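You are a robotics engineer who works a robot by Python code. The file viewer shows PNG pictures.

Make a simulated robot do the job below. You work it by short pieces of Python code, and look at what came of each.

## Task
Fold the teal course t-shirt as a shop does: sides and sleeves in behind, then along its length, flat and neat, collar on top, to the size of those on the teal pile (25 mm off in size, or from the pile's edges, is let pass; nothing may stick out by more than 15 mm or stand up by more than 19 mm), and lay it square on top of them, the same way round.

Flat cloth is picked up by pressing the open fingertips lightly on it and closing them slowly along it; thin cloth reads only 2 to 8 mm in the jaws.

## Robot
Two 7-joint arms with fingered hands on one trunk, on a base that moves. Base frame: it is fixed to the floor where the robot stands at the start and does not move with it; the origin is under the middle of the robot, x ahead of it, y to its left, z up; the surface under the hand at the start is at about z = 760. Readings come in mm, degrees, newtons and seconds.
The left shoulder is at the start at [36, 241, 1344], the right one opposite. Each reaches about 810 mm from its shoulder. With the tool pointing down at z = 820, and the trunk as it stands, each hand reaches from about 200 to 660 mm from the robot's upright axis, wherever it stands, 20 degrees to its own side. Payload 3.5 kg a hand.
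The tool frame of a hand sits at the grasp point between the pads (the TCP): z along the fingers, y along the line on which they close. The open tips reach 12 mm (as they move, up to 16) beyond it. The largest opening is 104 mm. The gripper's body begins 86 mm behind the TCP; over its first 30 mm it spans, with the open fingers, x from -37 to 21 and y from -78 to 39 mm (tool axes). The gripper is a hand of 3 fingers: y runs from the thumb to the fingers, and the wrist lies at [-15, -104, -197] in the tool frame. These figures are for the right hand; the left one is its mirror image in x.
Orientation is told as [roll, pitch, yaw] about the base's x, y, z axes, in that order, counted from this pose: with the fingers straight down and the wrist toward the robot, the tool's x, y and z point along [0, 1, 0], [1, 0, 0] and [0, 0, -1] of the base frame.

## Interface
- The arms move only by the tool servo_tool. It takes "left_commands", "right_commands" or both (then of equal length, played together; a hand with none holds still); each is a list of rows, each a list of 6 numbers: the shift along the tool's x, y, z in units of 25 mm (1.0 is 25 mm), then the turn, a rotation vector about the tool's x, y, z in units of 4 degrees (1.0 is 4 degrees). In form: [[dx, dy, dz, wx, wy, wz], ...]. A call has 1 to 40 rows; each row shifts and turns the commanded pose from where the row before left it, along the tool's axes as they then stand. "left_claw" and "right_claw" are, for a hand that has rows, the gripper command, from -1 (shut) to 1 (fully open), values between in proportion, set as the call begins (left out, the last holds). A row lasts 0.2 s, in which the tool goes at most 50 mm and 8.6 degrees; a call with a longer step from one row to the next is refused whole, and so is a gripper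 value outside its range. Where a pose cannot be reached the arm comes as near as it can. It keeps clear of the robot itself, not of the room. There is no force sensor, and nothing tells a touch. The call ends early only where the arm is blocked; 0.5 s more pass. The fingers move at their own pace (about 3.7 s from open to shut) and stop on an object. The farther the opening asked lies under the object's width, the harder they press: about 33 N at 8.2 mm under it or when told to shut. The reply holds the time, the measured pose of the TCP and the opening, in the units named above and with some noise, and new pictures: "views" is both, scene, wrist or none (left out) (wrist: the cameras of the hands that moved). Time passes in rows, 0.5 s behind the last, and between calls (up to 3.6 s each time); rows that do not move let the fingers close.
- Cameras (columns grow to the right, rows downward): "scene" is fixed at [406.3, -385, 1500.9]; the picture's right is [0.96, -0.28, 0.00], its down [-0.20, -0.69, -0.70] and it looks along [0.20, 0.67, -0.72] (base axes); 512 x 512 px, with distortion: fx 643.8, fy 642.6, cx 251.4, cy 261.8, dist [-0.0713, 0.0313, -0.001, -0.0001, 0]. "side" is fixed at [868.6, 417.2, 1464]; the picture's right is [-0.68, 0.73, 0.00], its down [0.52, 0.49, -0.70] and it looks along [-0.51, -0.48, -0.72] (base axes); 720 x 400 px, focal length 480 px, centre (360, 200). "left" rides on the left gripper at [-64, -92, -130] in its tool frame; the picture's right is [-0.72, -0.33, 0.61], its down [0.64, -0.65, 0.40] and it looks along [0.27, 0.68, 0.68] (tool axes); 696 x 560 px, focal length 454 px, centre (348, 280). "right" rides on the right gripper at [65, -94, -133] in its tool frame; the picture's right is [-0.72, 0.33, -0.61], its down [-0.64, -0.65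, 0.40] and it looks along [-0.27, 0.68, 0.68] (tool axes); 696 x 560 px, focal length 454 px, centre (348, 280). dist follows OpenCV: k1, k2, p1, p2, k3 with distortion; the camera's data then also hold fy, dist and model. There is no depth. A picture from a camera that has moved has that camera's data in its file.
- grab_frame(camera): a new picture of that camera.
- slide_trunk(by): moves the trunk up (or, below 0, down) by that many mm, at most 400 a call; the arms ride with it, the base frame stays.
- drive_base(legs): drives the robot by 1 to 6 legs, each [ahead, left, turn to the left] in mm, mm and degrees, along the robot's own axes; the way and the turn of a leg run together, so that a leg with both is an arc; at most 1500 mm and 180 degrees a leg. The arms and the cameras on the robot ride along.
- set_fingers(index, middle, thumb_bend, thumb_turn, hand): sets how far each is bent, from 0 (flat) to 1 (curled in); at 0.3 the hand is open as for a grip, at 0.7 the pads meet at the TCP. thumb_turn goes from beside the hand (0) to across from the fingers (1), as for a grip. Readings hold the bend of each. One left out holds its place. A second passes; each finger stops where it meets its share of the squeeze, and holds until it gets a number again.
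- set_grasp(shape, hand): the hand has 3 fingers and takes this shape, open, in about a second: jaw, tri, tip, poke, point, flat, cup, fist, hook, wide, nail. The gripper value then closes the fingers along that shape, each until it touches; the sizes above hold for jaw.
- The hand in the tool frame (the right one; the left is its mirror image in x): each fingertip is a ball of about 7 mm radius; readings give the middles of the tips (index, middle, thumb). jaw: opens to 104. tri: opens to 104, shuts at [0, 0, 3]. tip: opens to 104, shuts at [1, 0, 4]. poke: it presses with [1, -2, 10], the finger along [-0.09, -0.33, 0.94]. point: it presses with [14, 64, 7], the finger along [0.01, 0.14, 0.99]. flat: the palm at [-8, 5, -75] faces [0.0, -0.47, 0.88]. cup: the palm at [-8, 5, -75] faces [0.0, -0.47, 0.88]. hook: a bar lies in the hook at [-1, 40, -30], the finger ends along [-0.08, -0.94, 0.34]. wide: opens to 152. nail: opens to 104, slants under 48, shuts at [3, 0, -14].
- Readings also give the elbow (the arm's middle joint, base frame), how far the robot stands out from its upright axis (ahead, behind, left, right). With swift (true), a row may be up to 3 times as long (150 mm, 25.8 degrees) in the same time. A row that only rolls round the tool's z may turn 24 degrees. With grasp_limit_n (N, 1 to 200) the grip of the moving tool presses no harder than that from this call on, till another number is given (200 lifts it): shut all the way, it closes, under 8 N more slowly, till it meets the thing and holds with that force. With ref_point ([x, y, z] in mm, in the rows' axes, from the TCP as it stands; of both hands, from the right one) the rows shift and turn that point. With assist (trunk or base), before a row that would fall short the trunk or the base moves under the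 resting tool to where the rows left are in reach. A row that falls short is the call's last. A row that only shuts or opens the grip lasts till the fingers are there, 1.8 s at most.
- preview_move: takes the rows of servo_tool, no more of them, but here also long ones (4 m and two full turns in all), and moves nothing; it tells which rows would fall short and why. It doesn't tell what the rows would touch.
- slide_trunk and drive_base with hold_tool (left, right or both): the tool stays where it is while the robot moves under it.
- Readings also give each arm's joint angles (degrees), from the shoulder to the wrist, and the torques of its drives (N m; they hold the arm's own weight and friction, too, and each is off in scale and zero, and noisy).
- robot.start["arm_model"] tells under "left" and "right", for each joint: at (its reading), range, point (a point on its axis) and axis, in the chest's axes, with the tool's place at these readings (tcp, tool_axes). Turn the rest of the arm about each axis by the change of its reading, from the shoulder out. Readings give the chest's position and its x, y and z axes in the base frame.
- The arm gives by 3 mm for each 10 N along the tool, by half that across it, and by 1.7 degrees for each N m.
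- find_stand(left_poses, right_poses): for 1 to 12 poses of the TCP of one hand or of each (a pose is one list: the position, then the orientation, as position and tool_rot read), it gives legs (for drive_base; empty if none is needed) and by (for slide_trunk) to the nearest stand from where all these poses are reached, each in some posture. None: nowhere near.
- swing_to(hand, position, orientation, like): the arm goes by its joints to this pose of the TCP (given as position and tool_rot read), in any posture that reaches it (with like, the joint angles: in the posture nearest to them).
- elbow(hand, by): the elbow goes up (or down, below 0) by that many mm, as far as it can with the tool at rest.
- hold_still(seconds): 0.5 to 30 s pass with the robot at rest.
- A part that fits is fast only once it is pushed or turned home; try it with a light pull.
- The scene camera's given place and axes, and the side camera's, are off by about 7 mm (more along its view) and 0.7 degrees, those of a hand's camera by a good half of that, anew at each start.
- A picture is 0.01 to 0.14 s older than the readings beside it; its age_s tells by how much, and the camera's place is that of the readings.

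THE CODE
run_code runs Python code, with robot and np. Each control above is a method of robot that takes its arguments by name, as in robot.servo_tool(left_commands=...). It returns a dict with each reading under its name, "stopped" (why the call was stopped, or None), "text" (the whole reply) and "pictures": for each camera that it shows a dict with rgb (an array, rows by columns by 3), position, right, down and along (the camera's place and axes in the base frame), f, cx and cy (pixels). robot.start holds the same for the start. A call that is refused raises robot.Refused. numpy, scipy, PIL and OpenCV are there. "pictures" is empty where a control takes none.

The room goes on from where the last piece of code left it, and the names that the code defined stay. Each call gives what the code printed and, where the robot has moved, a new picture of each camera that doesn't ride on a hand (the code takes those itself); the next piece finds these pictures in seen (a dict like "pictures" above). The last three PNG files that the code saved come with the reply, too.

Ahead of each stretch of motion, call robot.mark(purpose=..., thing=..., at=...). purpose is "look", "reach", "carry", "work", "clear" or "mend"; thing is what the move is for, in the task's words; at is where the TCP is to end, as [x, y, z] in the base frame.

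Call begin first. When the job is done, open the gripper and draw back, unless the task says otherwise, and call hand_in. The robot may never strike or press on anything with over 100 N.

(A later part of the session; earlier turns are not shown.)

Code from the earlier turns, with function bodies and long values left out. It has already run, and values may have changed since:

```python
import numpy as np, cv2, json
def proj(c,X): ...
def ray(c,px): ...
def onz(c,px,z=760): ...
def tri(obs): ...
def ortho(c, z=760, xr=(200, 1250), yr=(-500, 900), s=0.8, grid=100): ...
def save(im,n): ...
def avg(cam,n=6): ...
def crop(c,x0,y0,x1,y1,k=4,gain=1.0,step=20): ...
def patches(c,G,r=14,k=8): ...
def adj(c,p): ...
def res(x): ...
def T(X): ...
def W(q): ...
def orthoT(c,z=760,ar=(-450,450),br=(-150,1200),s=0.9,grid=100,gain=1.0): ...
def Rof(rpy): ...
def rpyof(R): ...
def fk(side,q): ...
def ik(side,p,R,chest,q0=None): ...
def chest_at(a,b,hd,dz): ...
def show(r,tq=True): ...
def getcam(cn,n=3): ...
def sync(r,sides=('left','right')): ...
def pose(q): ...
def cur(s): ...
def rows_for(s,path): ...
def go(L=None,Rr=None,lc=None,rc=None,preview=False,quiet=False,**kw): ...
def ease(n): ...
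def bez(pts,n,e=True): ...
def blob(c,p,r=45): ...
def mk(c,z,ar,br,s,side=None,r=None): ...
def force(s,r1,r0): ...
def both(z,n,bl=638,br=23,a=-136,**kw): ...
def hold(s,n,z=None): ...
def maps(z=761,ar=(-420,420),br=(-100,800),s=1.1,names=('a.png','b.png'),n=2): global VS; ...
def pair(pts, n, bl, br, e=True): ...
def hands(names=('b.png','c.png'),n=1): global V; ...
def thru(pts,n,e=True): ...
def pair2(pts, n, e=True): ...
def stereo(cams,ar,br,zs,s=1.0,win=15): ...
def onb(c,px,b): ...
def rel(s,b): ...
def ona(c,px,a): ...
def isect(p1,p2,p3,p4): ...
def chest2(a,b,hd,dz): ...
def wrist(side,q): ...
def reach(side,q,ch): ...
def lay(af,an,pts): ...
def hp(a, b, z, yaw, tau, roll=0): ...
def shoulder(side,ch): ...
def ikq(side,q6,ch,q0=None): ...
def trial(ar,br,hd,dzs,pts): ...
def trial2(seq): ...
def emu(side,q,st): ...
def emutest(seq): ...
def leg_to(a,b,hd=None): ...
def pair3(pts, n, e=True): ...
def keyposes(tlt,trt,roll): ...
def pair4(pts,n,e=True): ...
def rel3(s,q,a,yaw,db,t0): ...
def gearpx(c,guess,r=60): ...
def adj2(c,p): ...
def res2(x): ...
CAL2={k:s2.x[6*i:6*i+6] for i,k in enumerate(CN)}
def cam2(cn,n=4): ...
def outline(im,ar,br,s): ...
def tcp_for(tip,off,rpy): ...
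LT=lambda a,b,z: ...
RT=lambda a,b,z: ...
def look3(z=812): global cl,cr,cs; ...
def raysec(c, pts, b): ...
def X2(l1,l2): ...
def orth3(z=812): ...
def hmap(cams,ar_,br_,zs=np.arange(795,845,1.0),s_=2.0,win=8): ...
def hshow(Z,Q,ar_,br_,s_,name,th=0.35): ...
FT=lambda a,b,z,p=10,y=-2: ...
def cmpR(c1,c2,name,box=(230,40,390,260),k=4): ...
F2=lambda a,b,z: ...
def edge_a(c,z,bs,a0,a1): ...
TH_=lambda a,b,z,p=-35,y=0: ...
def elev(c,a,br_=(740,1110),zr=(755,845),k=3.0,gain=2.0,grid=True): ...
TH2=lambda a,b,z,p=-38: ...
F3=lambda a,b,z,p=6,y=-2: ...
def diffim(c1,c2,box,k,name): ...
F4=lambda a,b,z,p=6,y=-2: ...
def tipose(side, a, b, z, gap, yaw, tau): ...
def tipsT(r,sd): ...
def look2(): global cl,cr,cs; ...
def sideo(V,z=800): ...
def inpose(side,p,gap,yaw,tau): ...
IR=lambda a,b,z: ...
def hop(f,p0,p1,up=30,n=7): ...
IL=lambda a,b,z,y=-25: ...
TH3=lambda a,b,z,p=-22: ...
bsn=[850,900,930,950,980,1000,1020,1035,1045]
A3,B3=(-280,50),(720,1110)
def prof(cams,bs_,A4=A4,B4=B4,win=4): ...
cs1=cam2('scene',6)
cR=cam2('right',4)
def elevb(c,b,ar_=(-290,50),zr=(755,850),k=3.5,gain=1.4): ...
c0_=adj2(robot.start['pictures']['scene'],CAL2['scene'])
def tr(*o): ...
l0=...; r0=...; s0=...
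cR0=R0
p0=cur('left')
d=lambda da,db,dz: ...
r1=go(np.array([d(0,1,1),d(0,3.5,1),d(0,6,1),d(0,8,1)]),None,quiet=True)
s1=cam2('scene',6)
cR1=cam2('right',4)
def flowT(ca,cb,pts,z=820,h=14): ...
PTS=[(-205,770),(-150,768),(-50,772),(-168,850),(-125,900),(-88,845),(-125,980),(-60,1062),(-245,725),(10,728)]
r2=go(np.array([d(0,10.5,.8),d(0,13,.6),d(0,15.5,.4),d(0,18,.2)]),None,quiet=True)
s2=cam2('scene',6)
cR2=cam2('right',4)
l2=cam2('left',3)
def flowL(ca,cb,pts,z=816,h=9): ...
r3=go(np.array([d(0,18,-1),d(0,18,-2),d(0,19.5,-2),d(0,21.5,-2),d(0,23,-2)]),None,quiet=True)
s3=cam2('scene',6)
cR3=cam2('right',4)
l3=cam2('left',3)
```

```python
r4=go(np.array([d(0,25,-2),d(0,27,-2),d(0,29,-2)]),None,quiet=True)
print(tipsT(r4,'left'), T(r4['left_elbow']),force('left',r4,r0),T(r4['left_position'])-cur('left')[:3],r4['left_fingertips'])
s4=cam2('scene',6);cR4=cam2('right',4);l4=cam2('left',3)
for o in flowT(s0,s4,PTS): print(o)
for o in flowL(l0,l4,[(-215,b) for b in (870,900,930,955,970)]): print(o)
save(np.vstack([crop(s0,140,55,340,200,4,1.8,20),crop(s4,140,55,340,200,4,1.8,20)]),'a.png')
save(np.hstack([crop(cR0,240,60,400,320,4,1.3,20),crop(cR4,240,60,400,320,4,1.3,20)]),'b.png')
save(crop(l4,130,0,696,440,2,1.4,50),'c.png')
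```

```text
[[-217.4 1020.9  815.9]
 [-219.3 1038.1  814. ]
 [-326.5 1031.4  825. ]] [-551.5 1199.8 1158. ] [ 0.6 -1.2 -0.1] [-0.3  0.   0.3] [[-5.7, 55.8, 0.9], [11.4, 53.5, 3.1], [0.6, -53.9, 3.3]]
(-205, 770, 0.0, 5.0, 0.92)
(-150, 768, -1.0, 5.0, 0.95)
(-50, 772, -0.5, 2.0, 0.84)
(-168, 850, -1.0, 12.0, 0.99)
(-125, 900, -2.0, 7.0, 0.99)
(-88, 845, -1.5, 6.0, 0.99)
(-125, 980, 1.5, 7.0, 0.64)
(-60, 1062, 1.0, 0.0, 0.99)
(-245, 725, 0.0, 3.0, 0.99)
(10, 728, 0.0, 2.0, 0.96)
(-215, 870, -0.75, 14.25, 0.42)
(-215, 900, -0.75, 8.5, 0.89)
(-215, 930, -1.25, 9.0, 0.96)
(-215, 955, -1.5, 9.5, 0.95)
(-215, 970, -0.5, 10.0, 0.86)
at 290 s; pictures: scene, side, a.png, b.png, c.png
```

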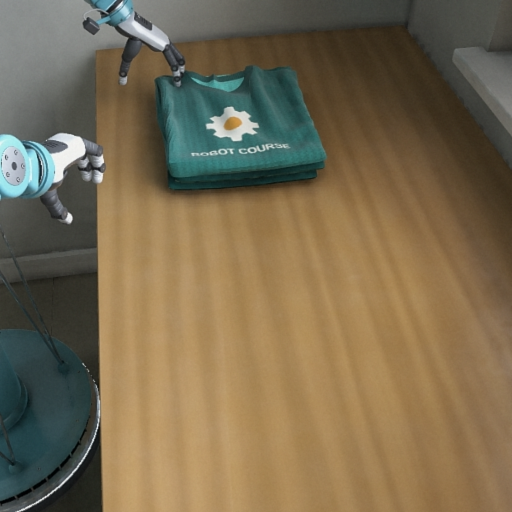

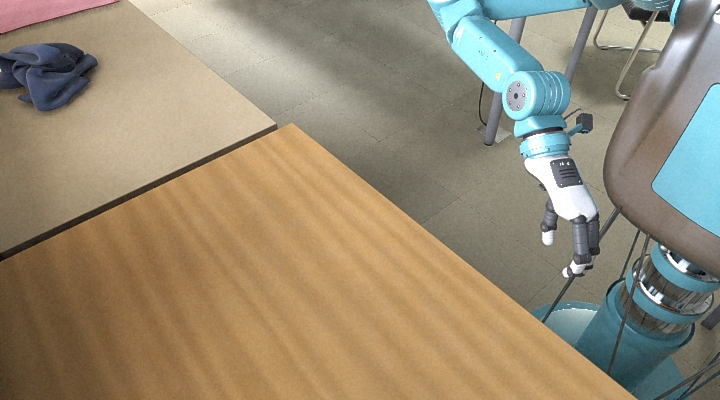

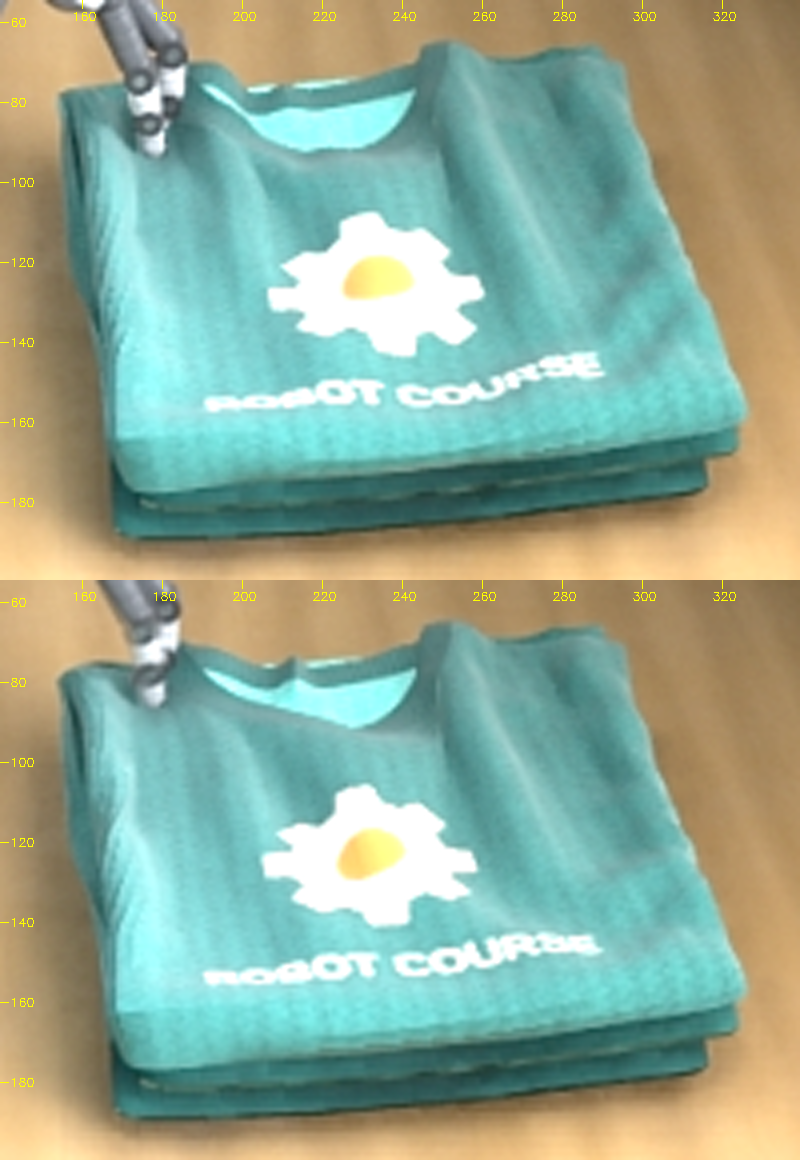

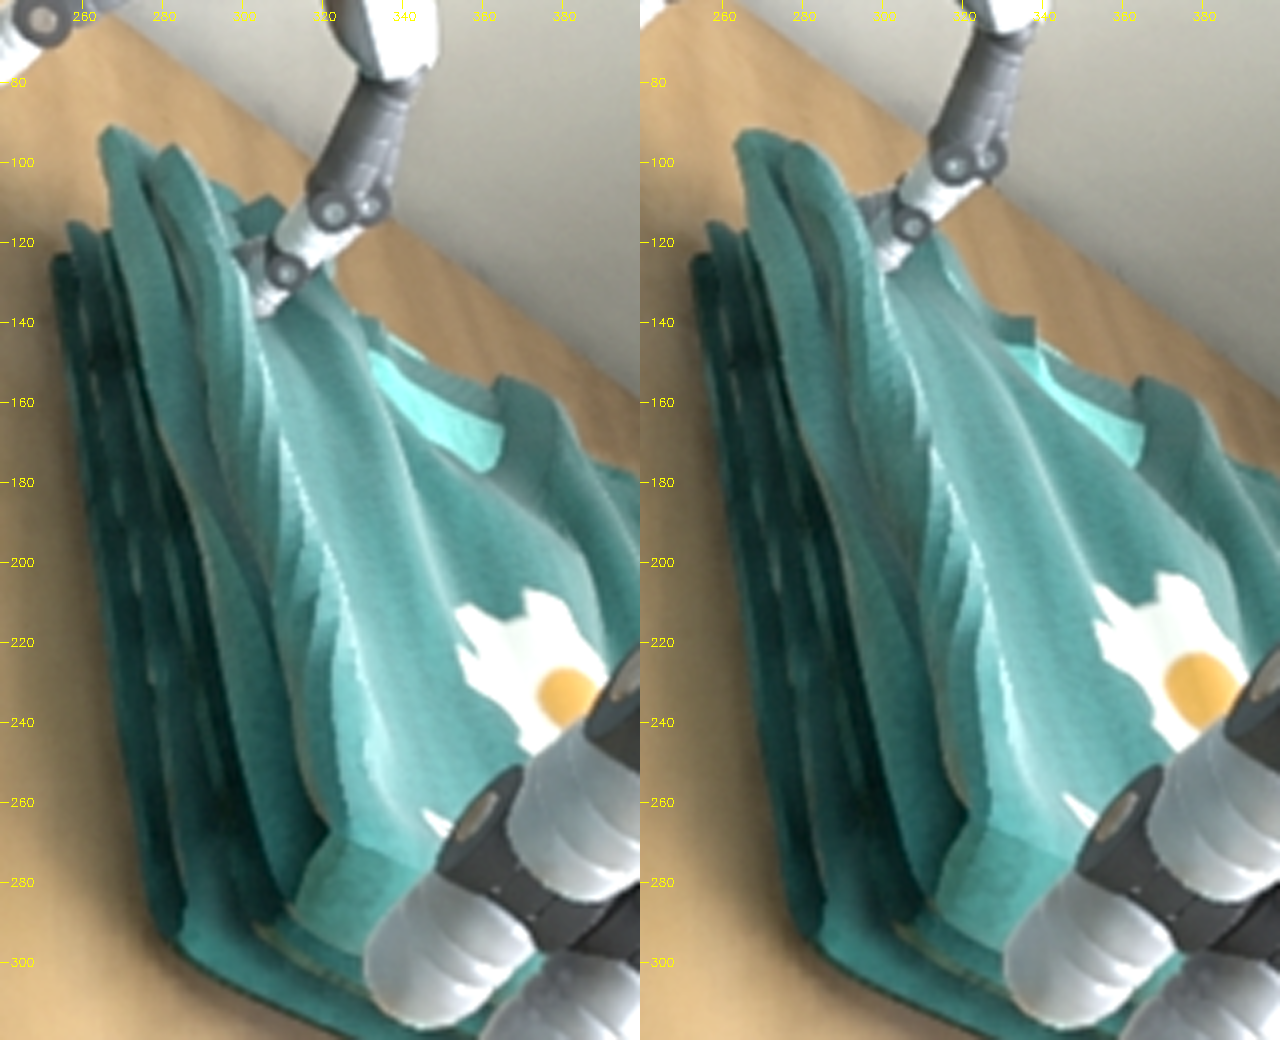

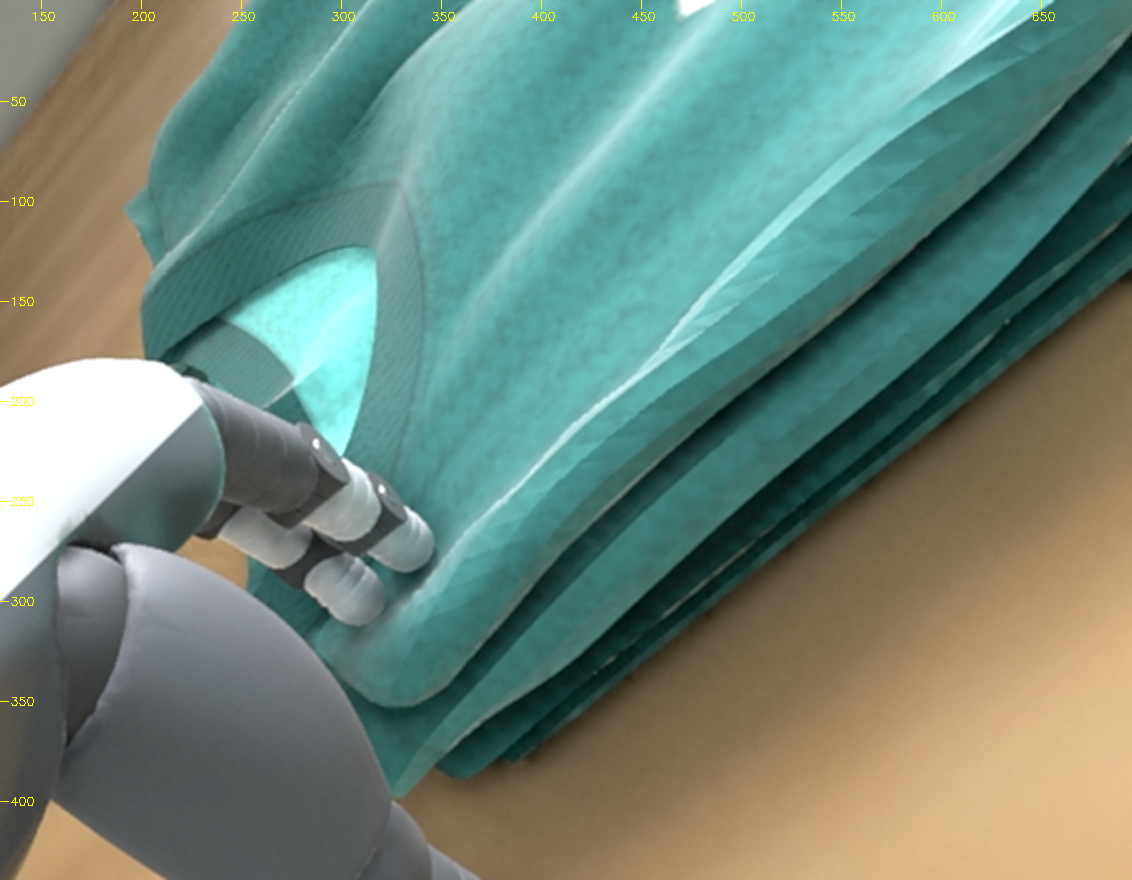

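```python
for nm,P in (('hem',[-263,1058,807]),('sh',[-253,1039,824])):
    print(nm,[proj(c,W(np.array([P],float)))[0].round(1) for c in (l2,l3,l4,cR,cR0,cR4)])
save(np.hstack([crop(l2,280,300,400,420,5,1.6,10),crop(l4,280,300,400,420,5,1.6,10)]),'a.png')
save(np.hstack([crop(c,255,80,305,130,8,1.3,10) for c in (cR,cR0,cR4)]),'b.png')
save(np.hstack([crop(c,145,60,195,110,8,2.0,10) for c in (cs1,s0,s4)]),'c.png')
```

```text
hem [array([306.3, 411.1]), array([311.2, 404.5]), array([321.1, 394.5]), array([265. ,  92.3]), array([265. ,  92.3]), array([265. ,  92.3])]
sh [array([302.5, 361.2]), array([307.6, 353.7]), array([318. , 342.7]), array([280.8,  94.3]), array([280.8,  94.4]), array([280.8,  94.4])]
at 290 s; pictures: a.png, b.png, c.png
```

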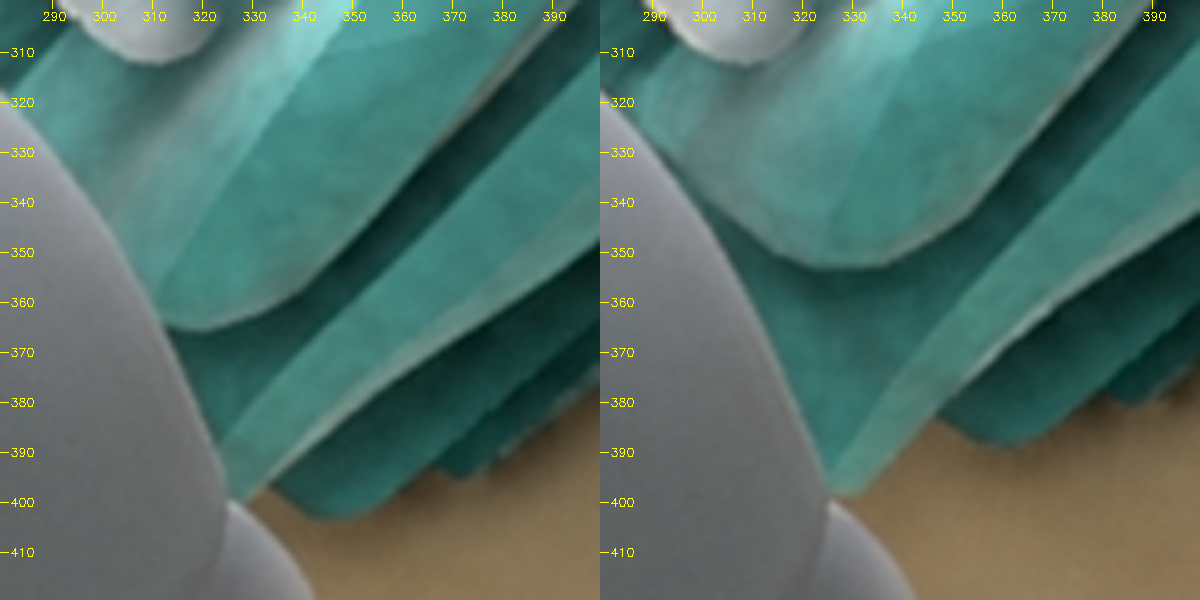

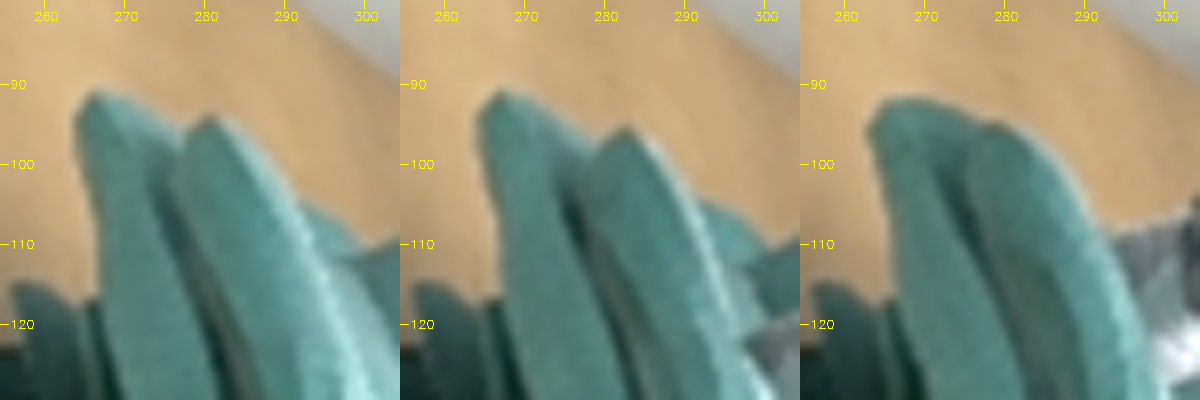

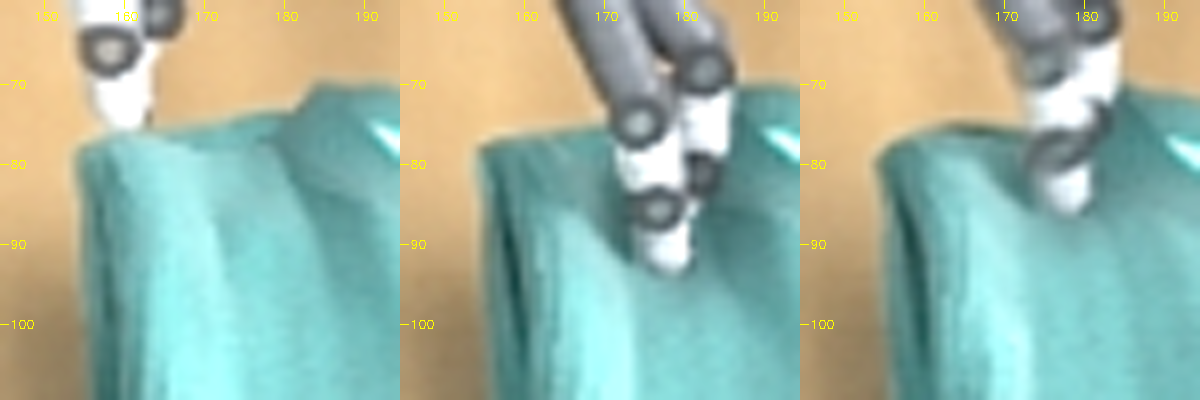

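```python
print('sh',tr((l4,(323,353)),(cR4,(278.5,95))),'hem',tr((l4,(329,399)),(cR4,(264,93))))
r5=go(np.array([d(0,31,-2),d(0,33,-2),d(0,35,-2)]),None,quiet=True)
print(tipsT(r5,'left'), T(r5['left_elbow']),force('left',r5,r0),T(r5['left_position'])-cur('left')[:3],r5['left_fingertips'])
s5=cam2('scene',6);cR5=cam2('right',4);l5=cam2('left',3)
for o in flowT(s0,s5,PTS): print(o)
for o in flowL(l0,l5,[(-215,b) for b in (900,930,955,970)]): print(o)
save(np.vstack([crop(s0,140,55,340,200,4,1.8,20),crop(s5,140,55,340,200,4,1.8,20)]),'a.png')
save(np.hstack([crop(l5,280,280,400,400,5,1.6,10),crop(cR5,250,70,325,145,8,1.3,10)]),'b.png')
save(crop(l5,130,0,696,440,2,1.4,50),'c.png')
```

```text
sh (array([-255. , 1041. ,  820.5]), [[np.float64(-1.2), np.float64(-2.1)], [np.float64(-0.8), np.float64(-0.2)]]) hem (array([-265.5, 1055.9,  806. ]), [[np.float64(-1.1), np.float64(-2.4)], [np.float64(-0.8), np.float64(-0.3)]])
[[-221.3 1025.7  812.8]
 [-219.6 1042.2  813.3]
 [-326.6 1036.7  825. ]] [-553.6 1200.6 1160. ] [ 0.8 -2.1  0. ] [-0.5 -0.7  0.4] [[-6.2, 52.5, 4.5], [10.4, 53.5, 3.9], [0.6, -53.9, 3.3]]
(-205, 770, 0.0, 5.5, 0.91)
(-150, 768, -1.0, 5.0, 0.95)
(-50, 772, -1.0, 2.5, 0.84)
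(-168, 850, -1.0, 12.0, 0.99)
(-125, 900, -2.0, 7.5, 0.99)
(-88, 845, -1.5, 6.5, 0.99)
(-125, 980, 1.5, 7.0, 0.65)
(-60, 1062, 1.0, 0.0, 0.99)
(-245, 725, 0.0, 3.0, 0.99)
(10, 728, 0.5, 2.5, 0.96)
(-215, 900, -0.75, 8.5, 0.88)
(-215, 930, -1.5, 9.25, 0.96)
(-215, 955, -1.5, 9.75, 0.94)
(-215, 970, -0.5, 10.5, 0.84)
at 291 s; pictures: scene, side, a.png, b.png, c.png
```

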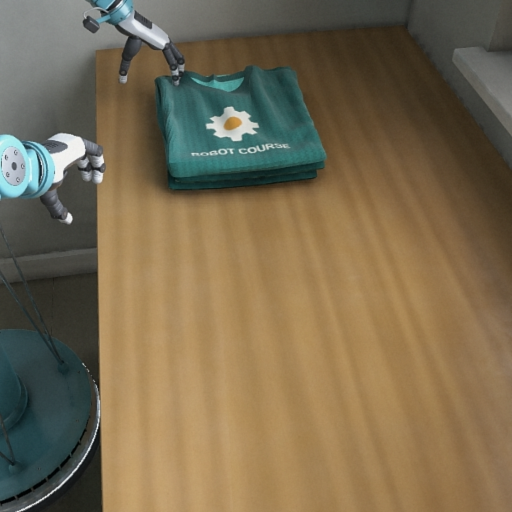

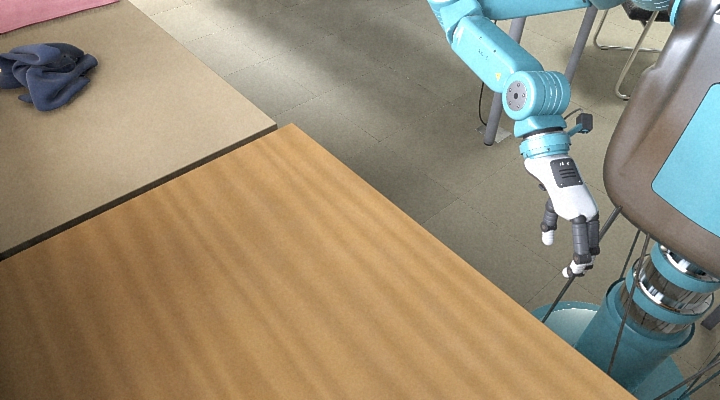

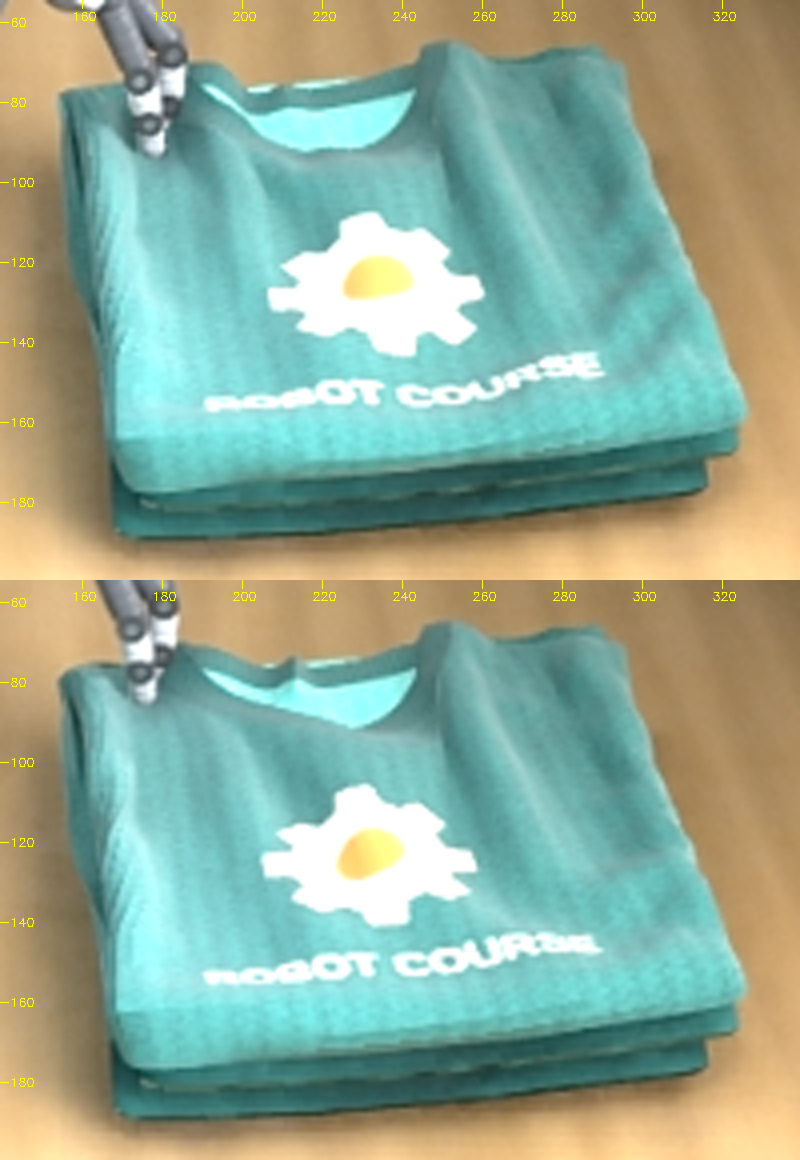

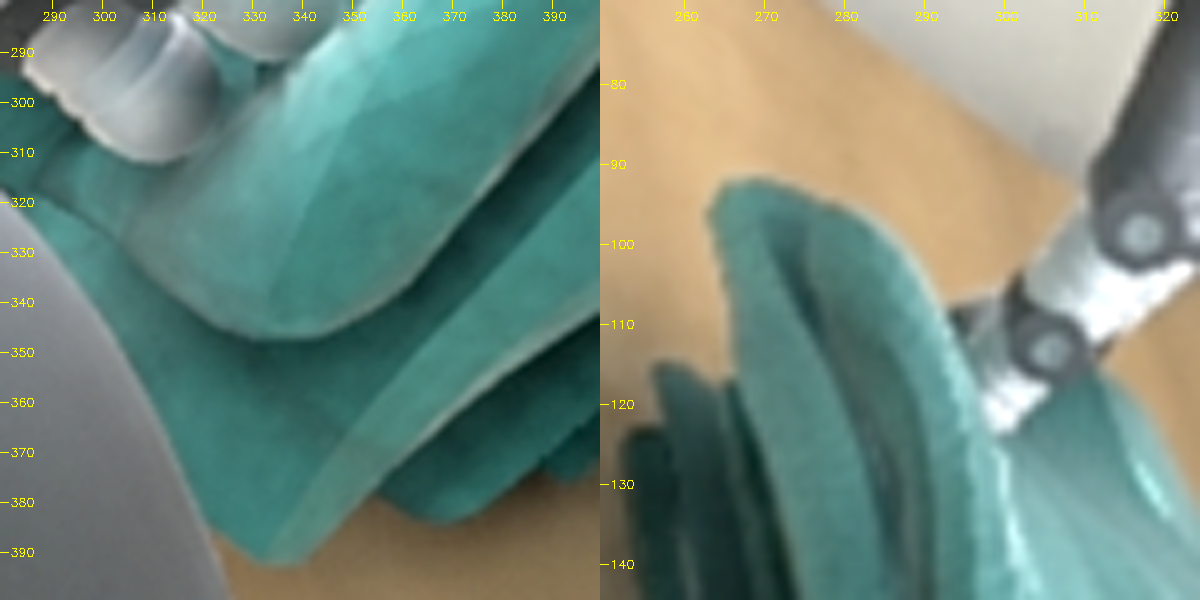

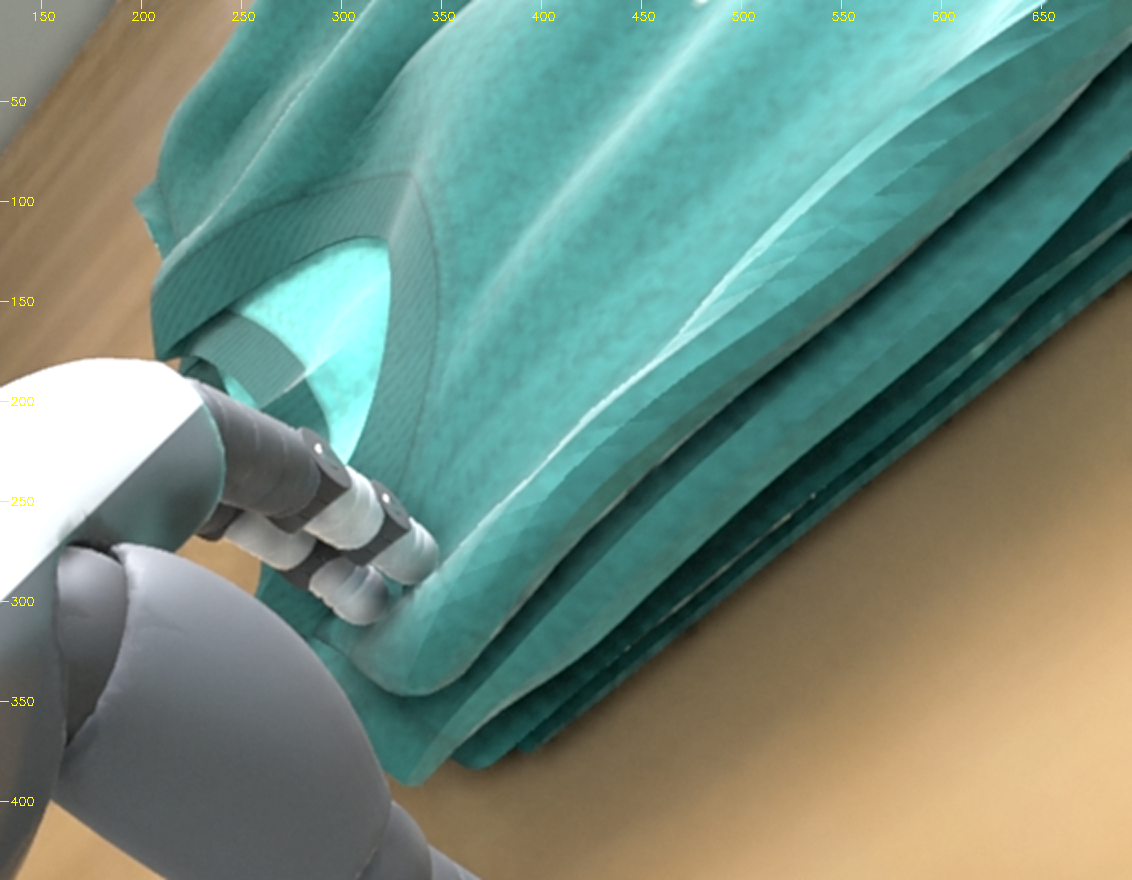

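```python
d0_=adj2(robot.start['pictures']['side'],CAL2['side'])
save(orthoT(c0_,763,(-400,450),(-200,1150),0.9,100,1.5),'a.png')
save(orthoT(d0_,763,(-400,450),(-200,1150),0.9,100,1.2),'b.png')
```

```text
at 291 s; pictures: a.png, b.png
```

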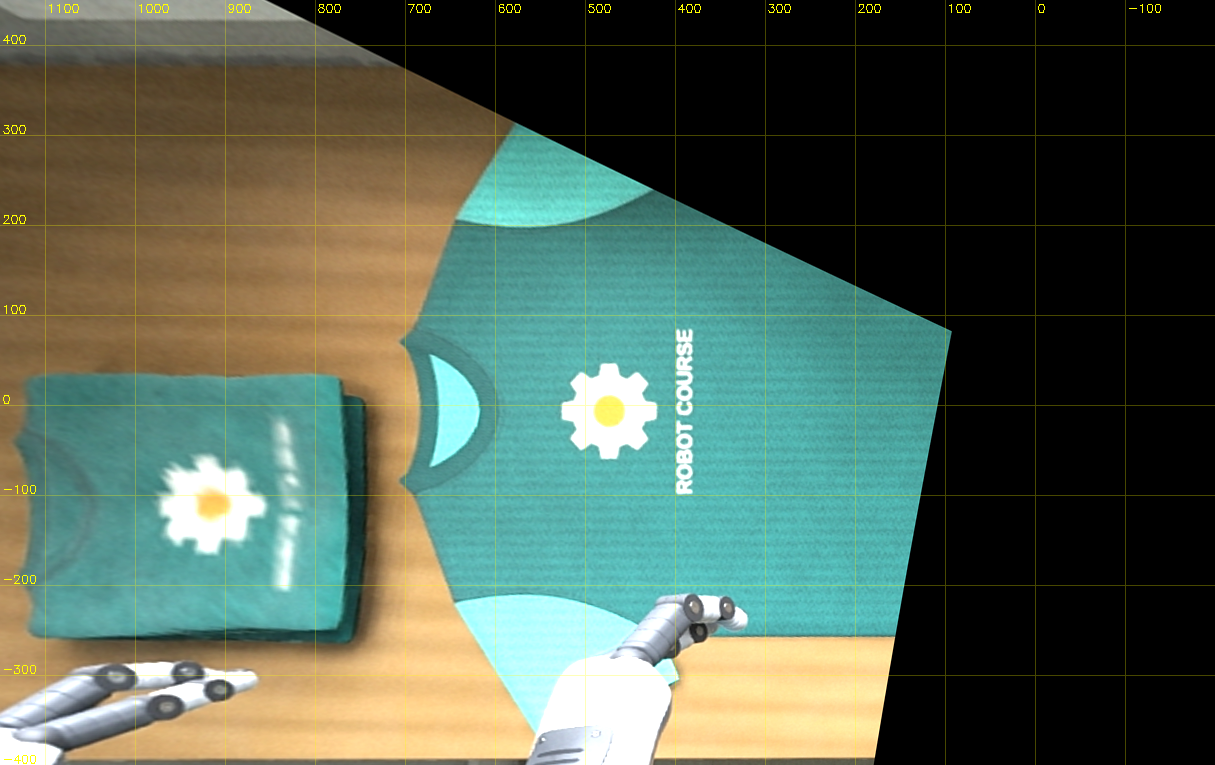

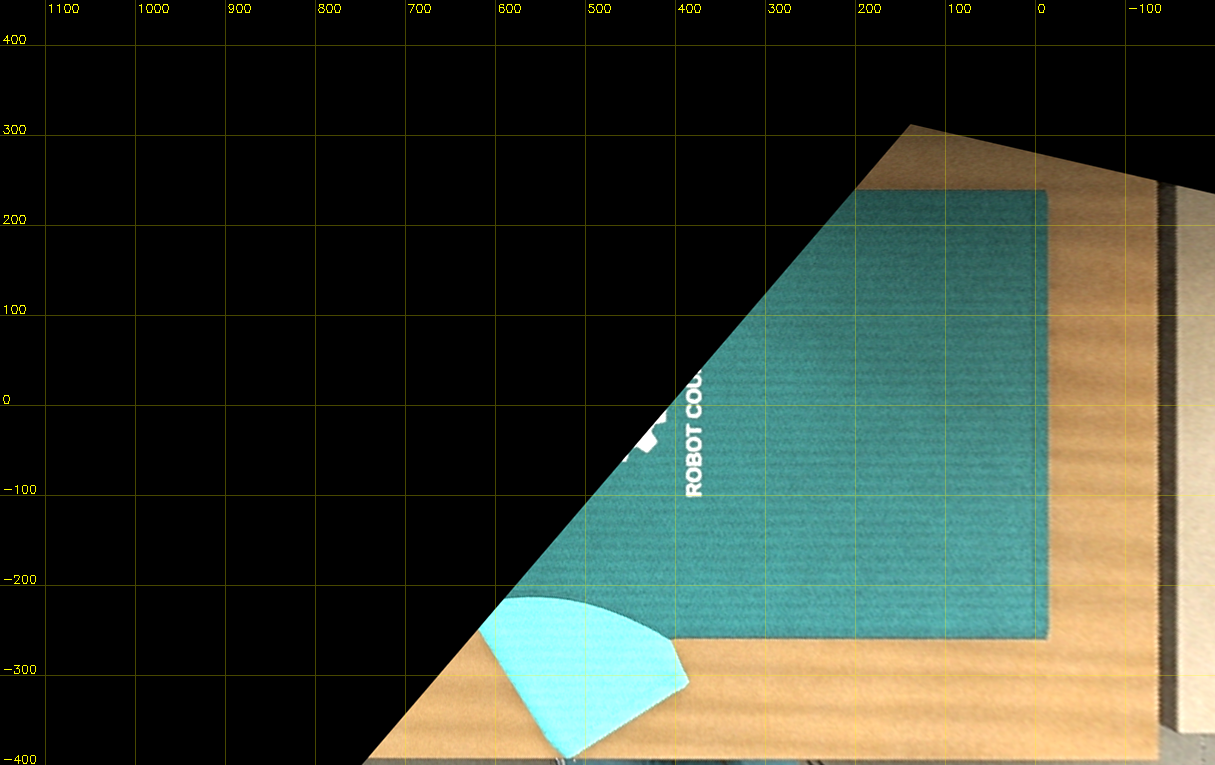

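```python
robot.mark(purpose="clear",thing="teal t-shirt on the pile",at=list(W(F3(-200,1040,885)[:3])))
path=thru([cur('left'),d(0,35,10),d(3,36,40),F3(-200,1042,885)],5)
x=go(path,None,preview=True)
r=go(path,None,quiet=True);print(T(r['left_position'])-cur('left')[:3],T(r['left_elbow']))
cI=cam2('left',4);s6=cam2('scene',8);cR6=cam2('right',4)
for o in flowT(cs1,s6,PTS): print(o)
print(edge_a(s6,795,[780,820]+bsn,-243,-280),edge_a(s6,815,[760,800,850,900,960,1000,1020],0,50))
save(np.vstack([crop(cs1,140,55,340,200,4,1.8,20),crop(s6,140,55,340,200,4,1.8,20)]),'a.png')
save(np.hstack([crop(cR,240,60,440,320,3,1.3,20),crop(cR6,240,60,440,320,3,1.3,20)]),'b.png')
save(crop(cI,150,0,696,480,2,1.3,50),'c.png')
```

```text
every row is in reach
left fingertips at the last pose, as now bent (base frame): [[606.0, 788.0, 885.0], [610.0, 804.0, 885.0], [503.0, 809.0, 897.0]]
[-0.9 -0.  -0. ] [-559.2 1206.  1181. ]
(-205, 770, -0.5, 4.0, 0.93)
(-150, 768, -1.0, 4.0, 0.95)
(-50, 772, -1.0, 2.0, 0.88)
(-168, 850, -1.0, 9.5, 0.99)
(-125, 900, -1.5, 5.0, 0.99)
(-88, 845, -1.5, 4.5, 0.99)
(-125, 980, 0.5, 3.0, 0.82)
(-60, 1062, 0.5, -0.5, 0.99)
(-245, 725, 0.0, 2.0, 0.99)
(10, 728, 0.0, 1.5, 0.97)
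[-259.2, -258.2, -258.5, -263.8, -266.8, -266.2, -265.0, -264.0, -263.2, -262.8, -262.2] [19.8, 22.2, 21.8, 21.8, 24.0, 27.2, 30.8]
at 293 s; pictures: scene, side, a.png, b.png, c.png
```

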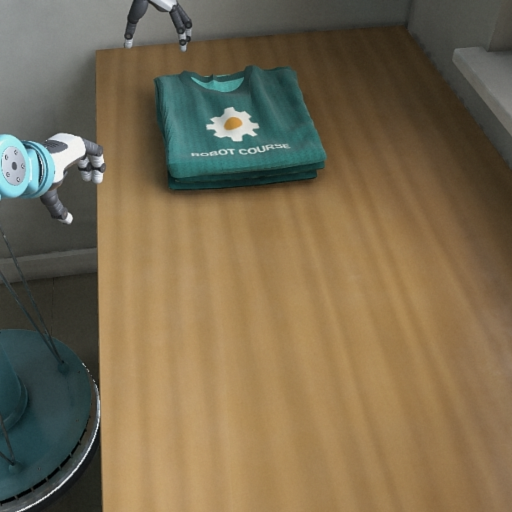

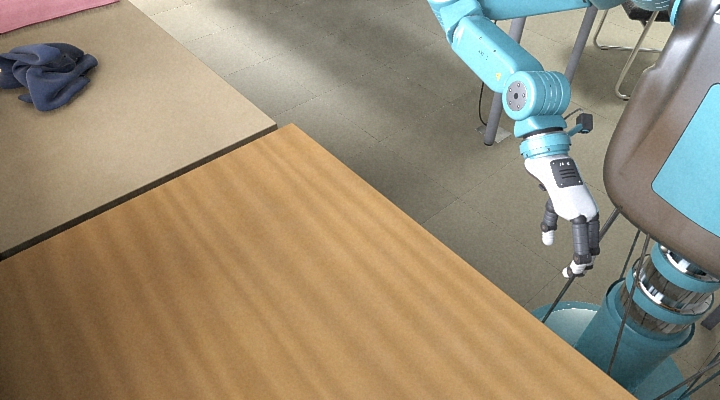

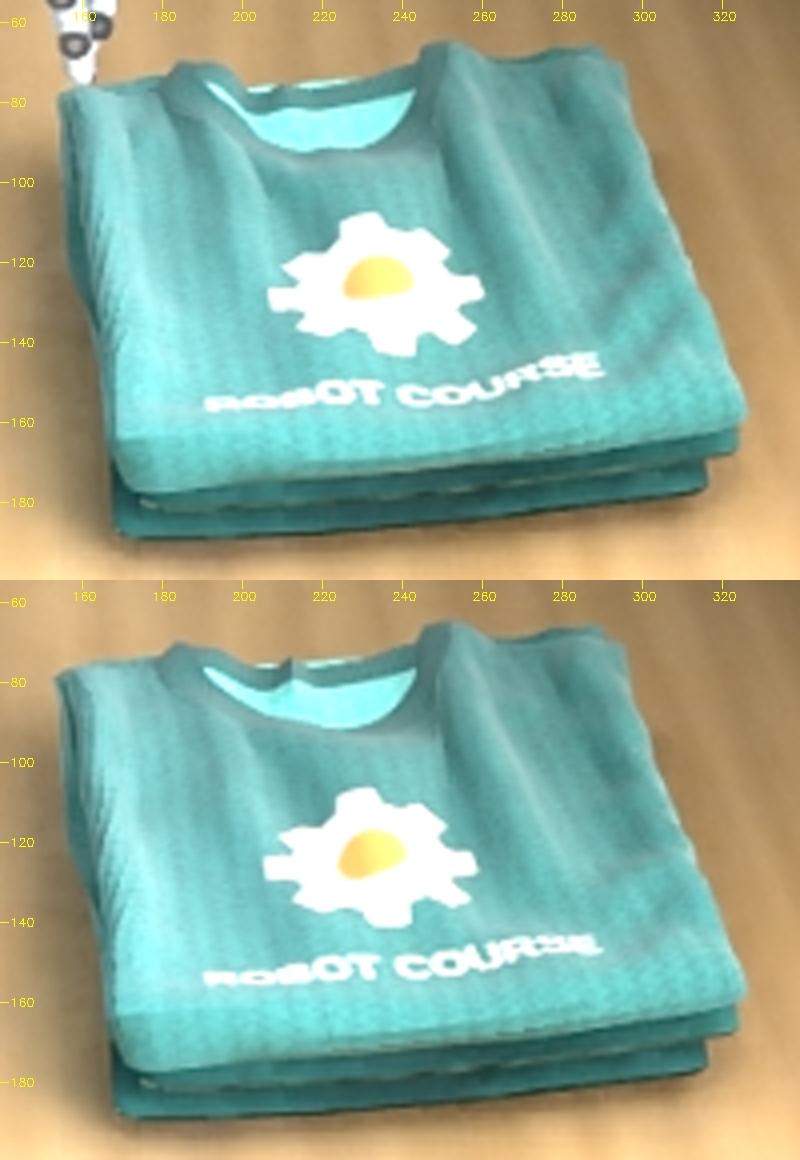

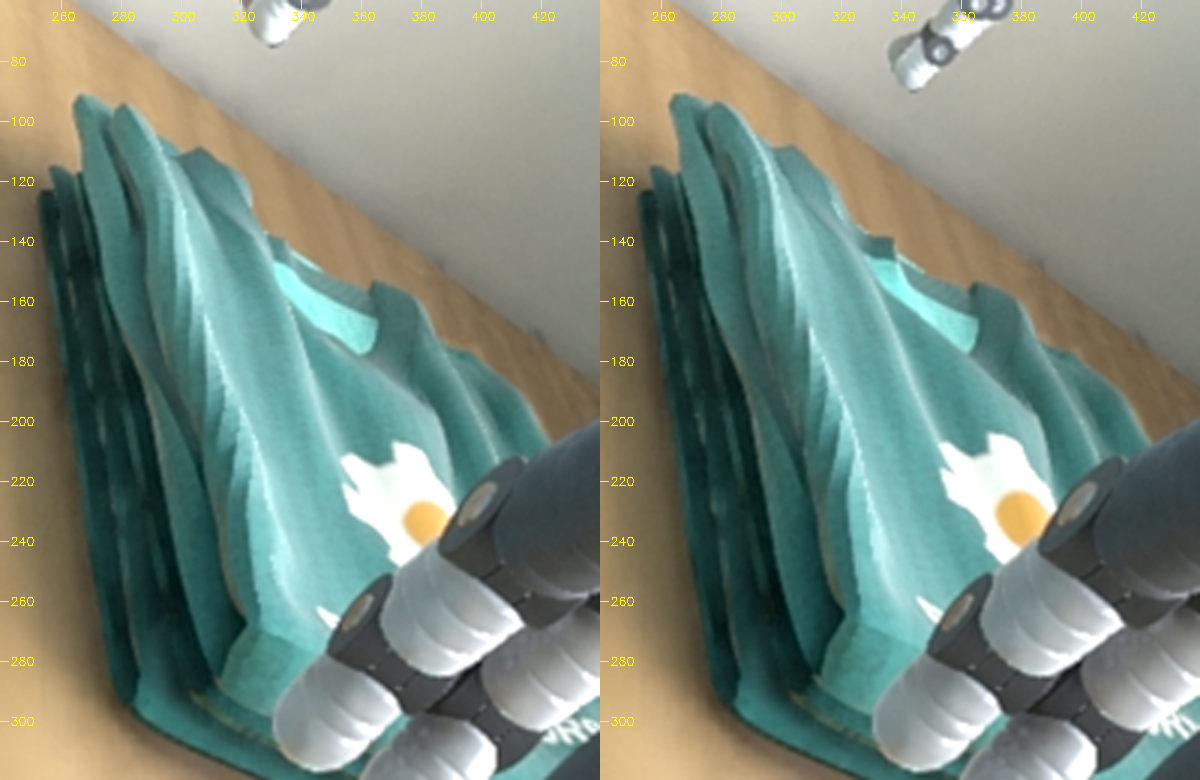

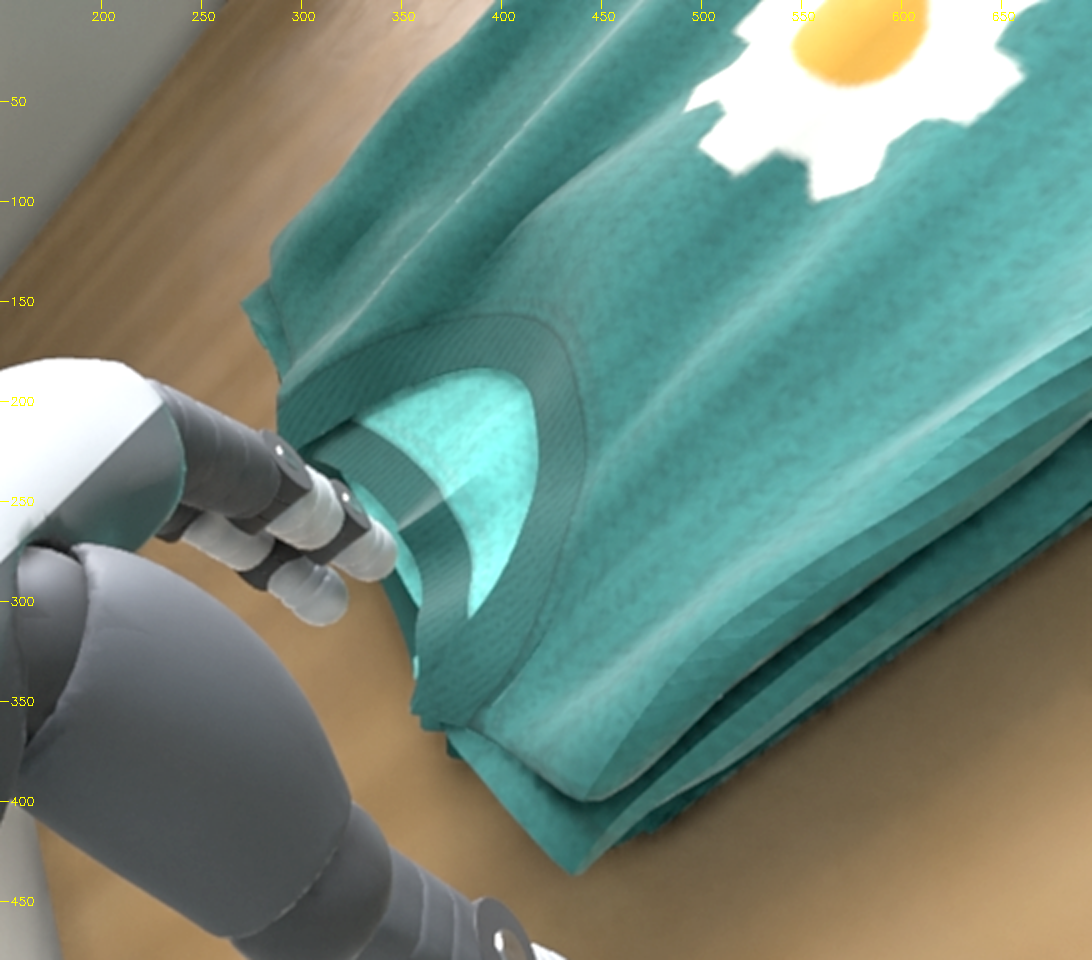

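```python
robot.mark(purpose="clear",thing="teal t-shirt on the pile",at=list(W(F3(-250,1012,900)[:3])))
path=thru([cur('left'),F3(-225,1028,894),F3(-250,1012,900)],3)
x=go(path,None,preview=True)
r=go(path,None,quiet=True);print(T(r['left_position'])-cur('left')[:3],T(r['left_elbow']))
cJ=cam2('left',4)
Z,Q=hmap([cI,cJ],A3,(800,1100),np.arange(790,850,1.0),win=7)
hshow(Z,Q,A3,(800,1100),2.0,'a.png',0.35)
save(crop(cJ,150,0,696,480,2,1.3,50),'c.png')
prof([cI,cJ],range(890,1040,20))
```

```text
every row is in reach
left fingertips at the last pose, as now bent (base frame): [[555.0, 763.0, 900.0], [557.0, 780.0, 900.0], [450.0, 785.0, 912.0]]
[-0.   0.3 -0.4] [-583.2 1213.4 1189. ]
 890  .  .  .  .  9 37 30 26 23 20 -5 17 15 14 14 13 12 15 18 19 19 24 23 20 17
 910 10  3 18 15 27 30 29 27 23 19 -1 17 15 14 16 14 14 23 19 16 22 20 24 19 15
 930  6  2 20 16 29 27 28 26 23 19 16 15 17 15 17 15 16 17 18 16 17 19 24 20 16
 950  7  2 20 16 32 29 26 22 24 21 18 16 16 16 14 15 15 14 16 16 18 20 24 20 16
 970  7  2 19 17 32 31 29 30 25 21 20 17 16 17 14 13 16 13 19 16 18 17 21 17 18
 990  7  1 16 17 16 31 29 30 25 21 19 16 18 16 15 16 14 19 16 17 15 18 16 15 13
1010  7  0 18 16 31 29 27 27 24 20 17 14 16 14 15 14 13 15 16 15 13 15 18 15 13
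1030 48  4 16 14 25 49 26 23 23 18 13 14 15 12 14 13 12 11 16 13  .  .  .  2 -2
     70 66 62 58 54 50 46 42 38 34 30 26 22 18 14 10  6  2 98 94 90 86 82 78 74
at 294 s; pictures: scene, side, a.png, c.png
```

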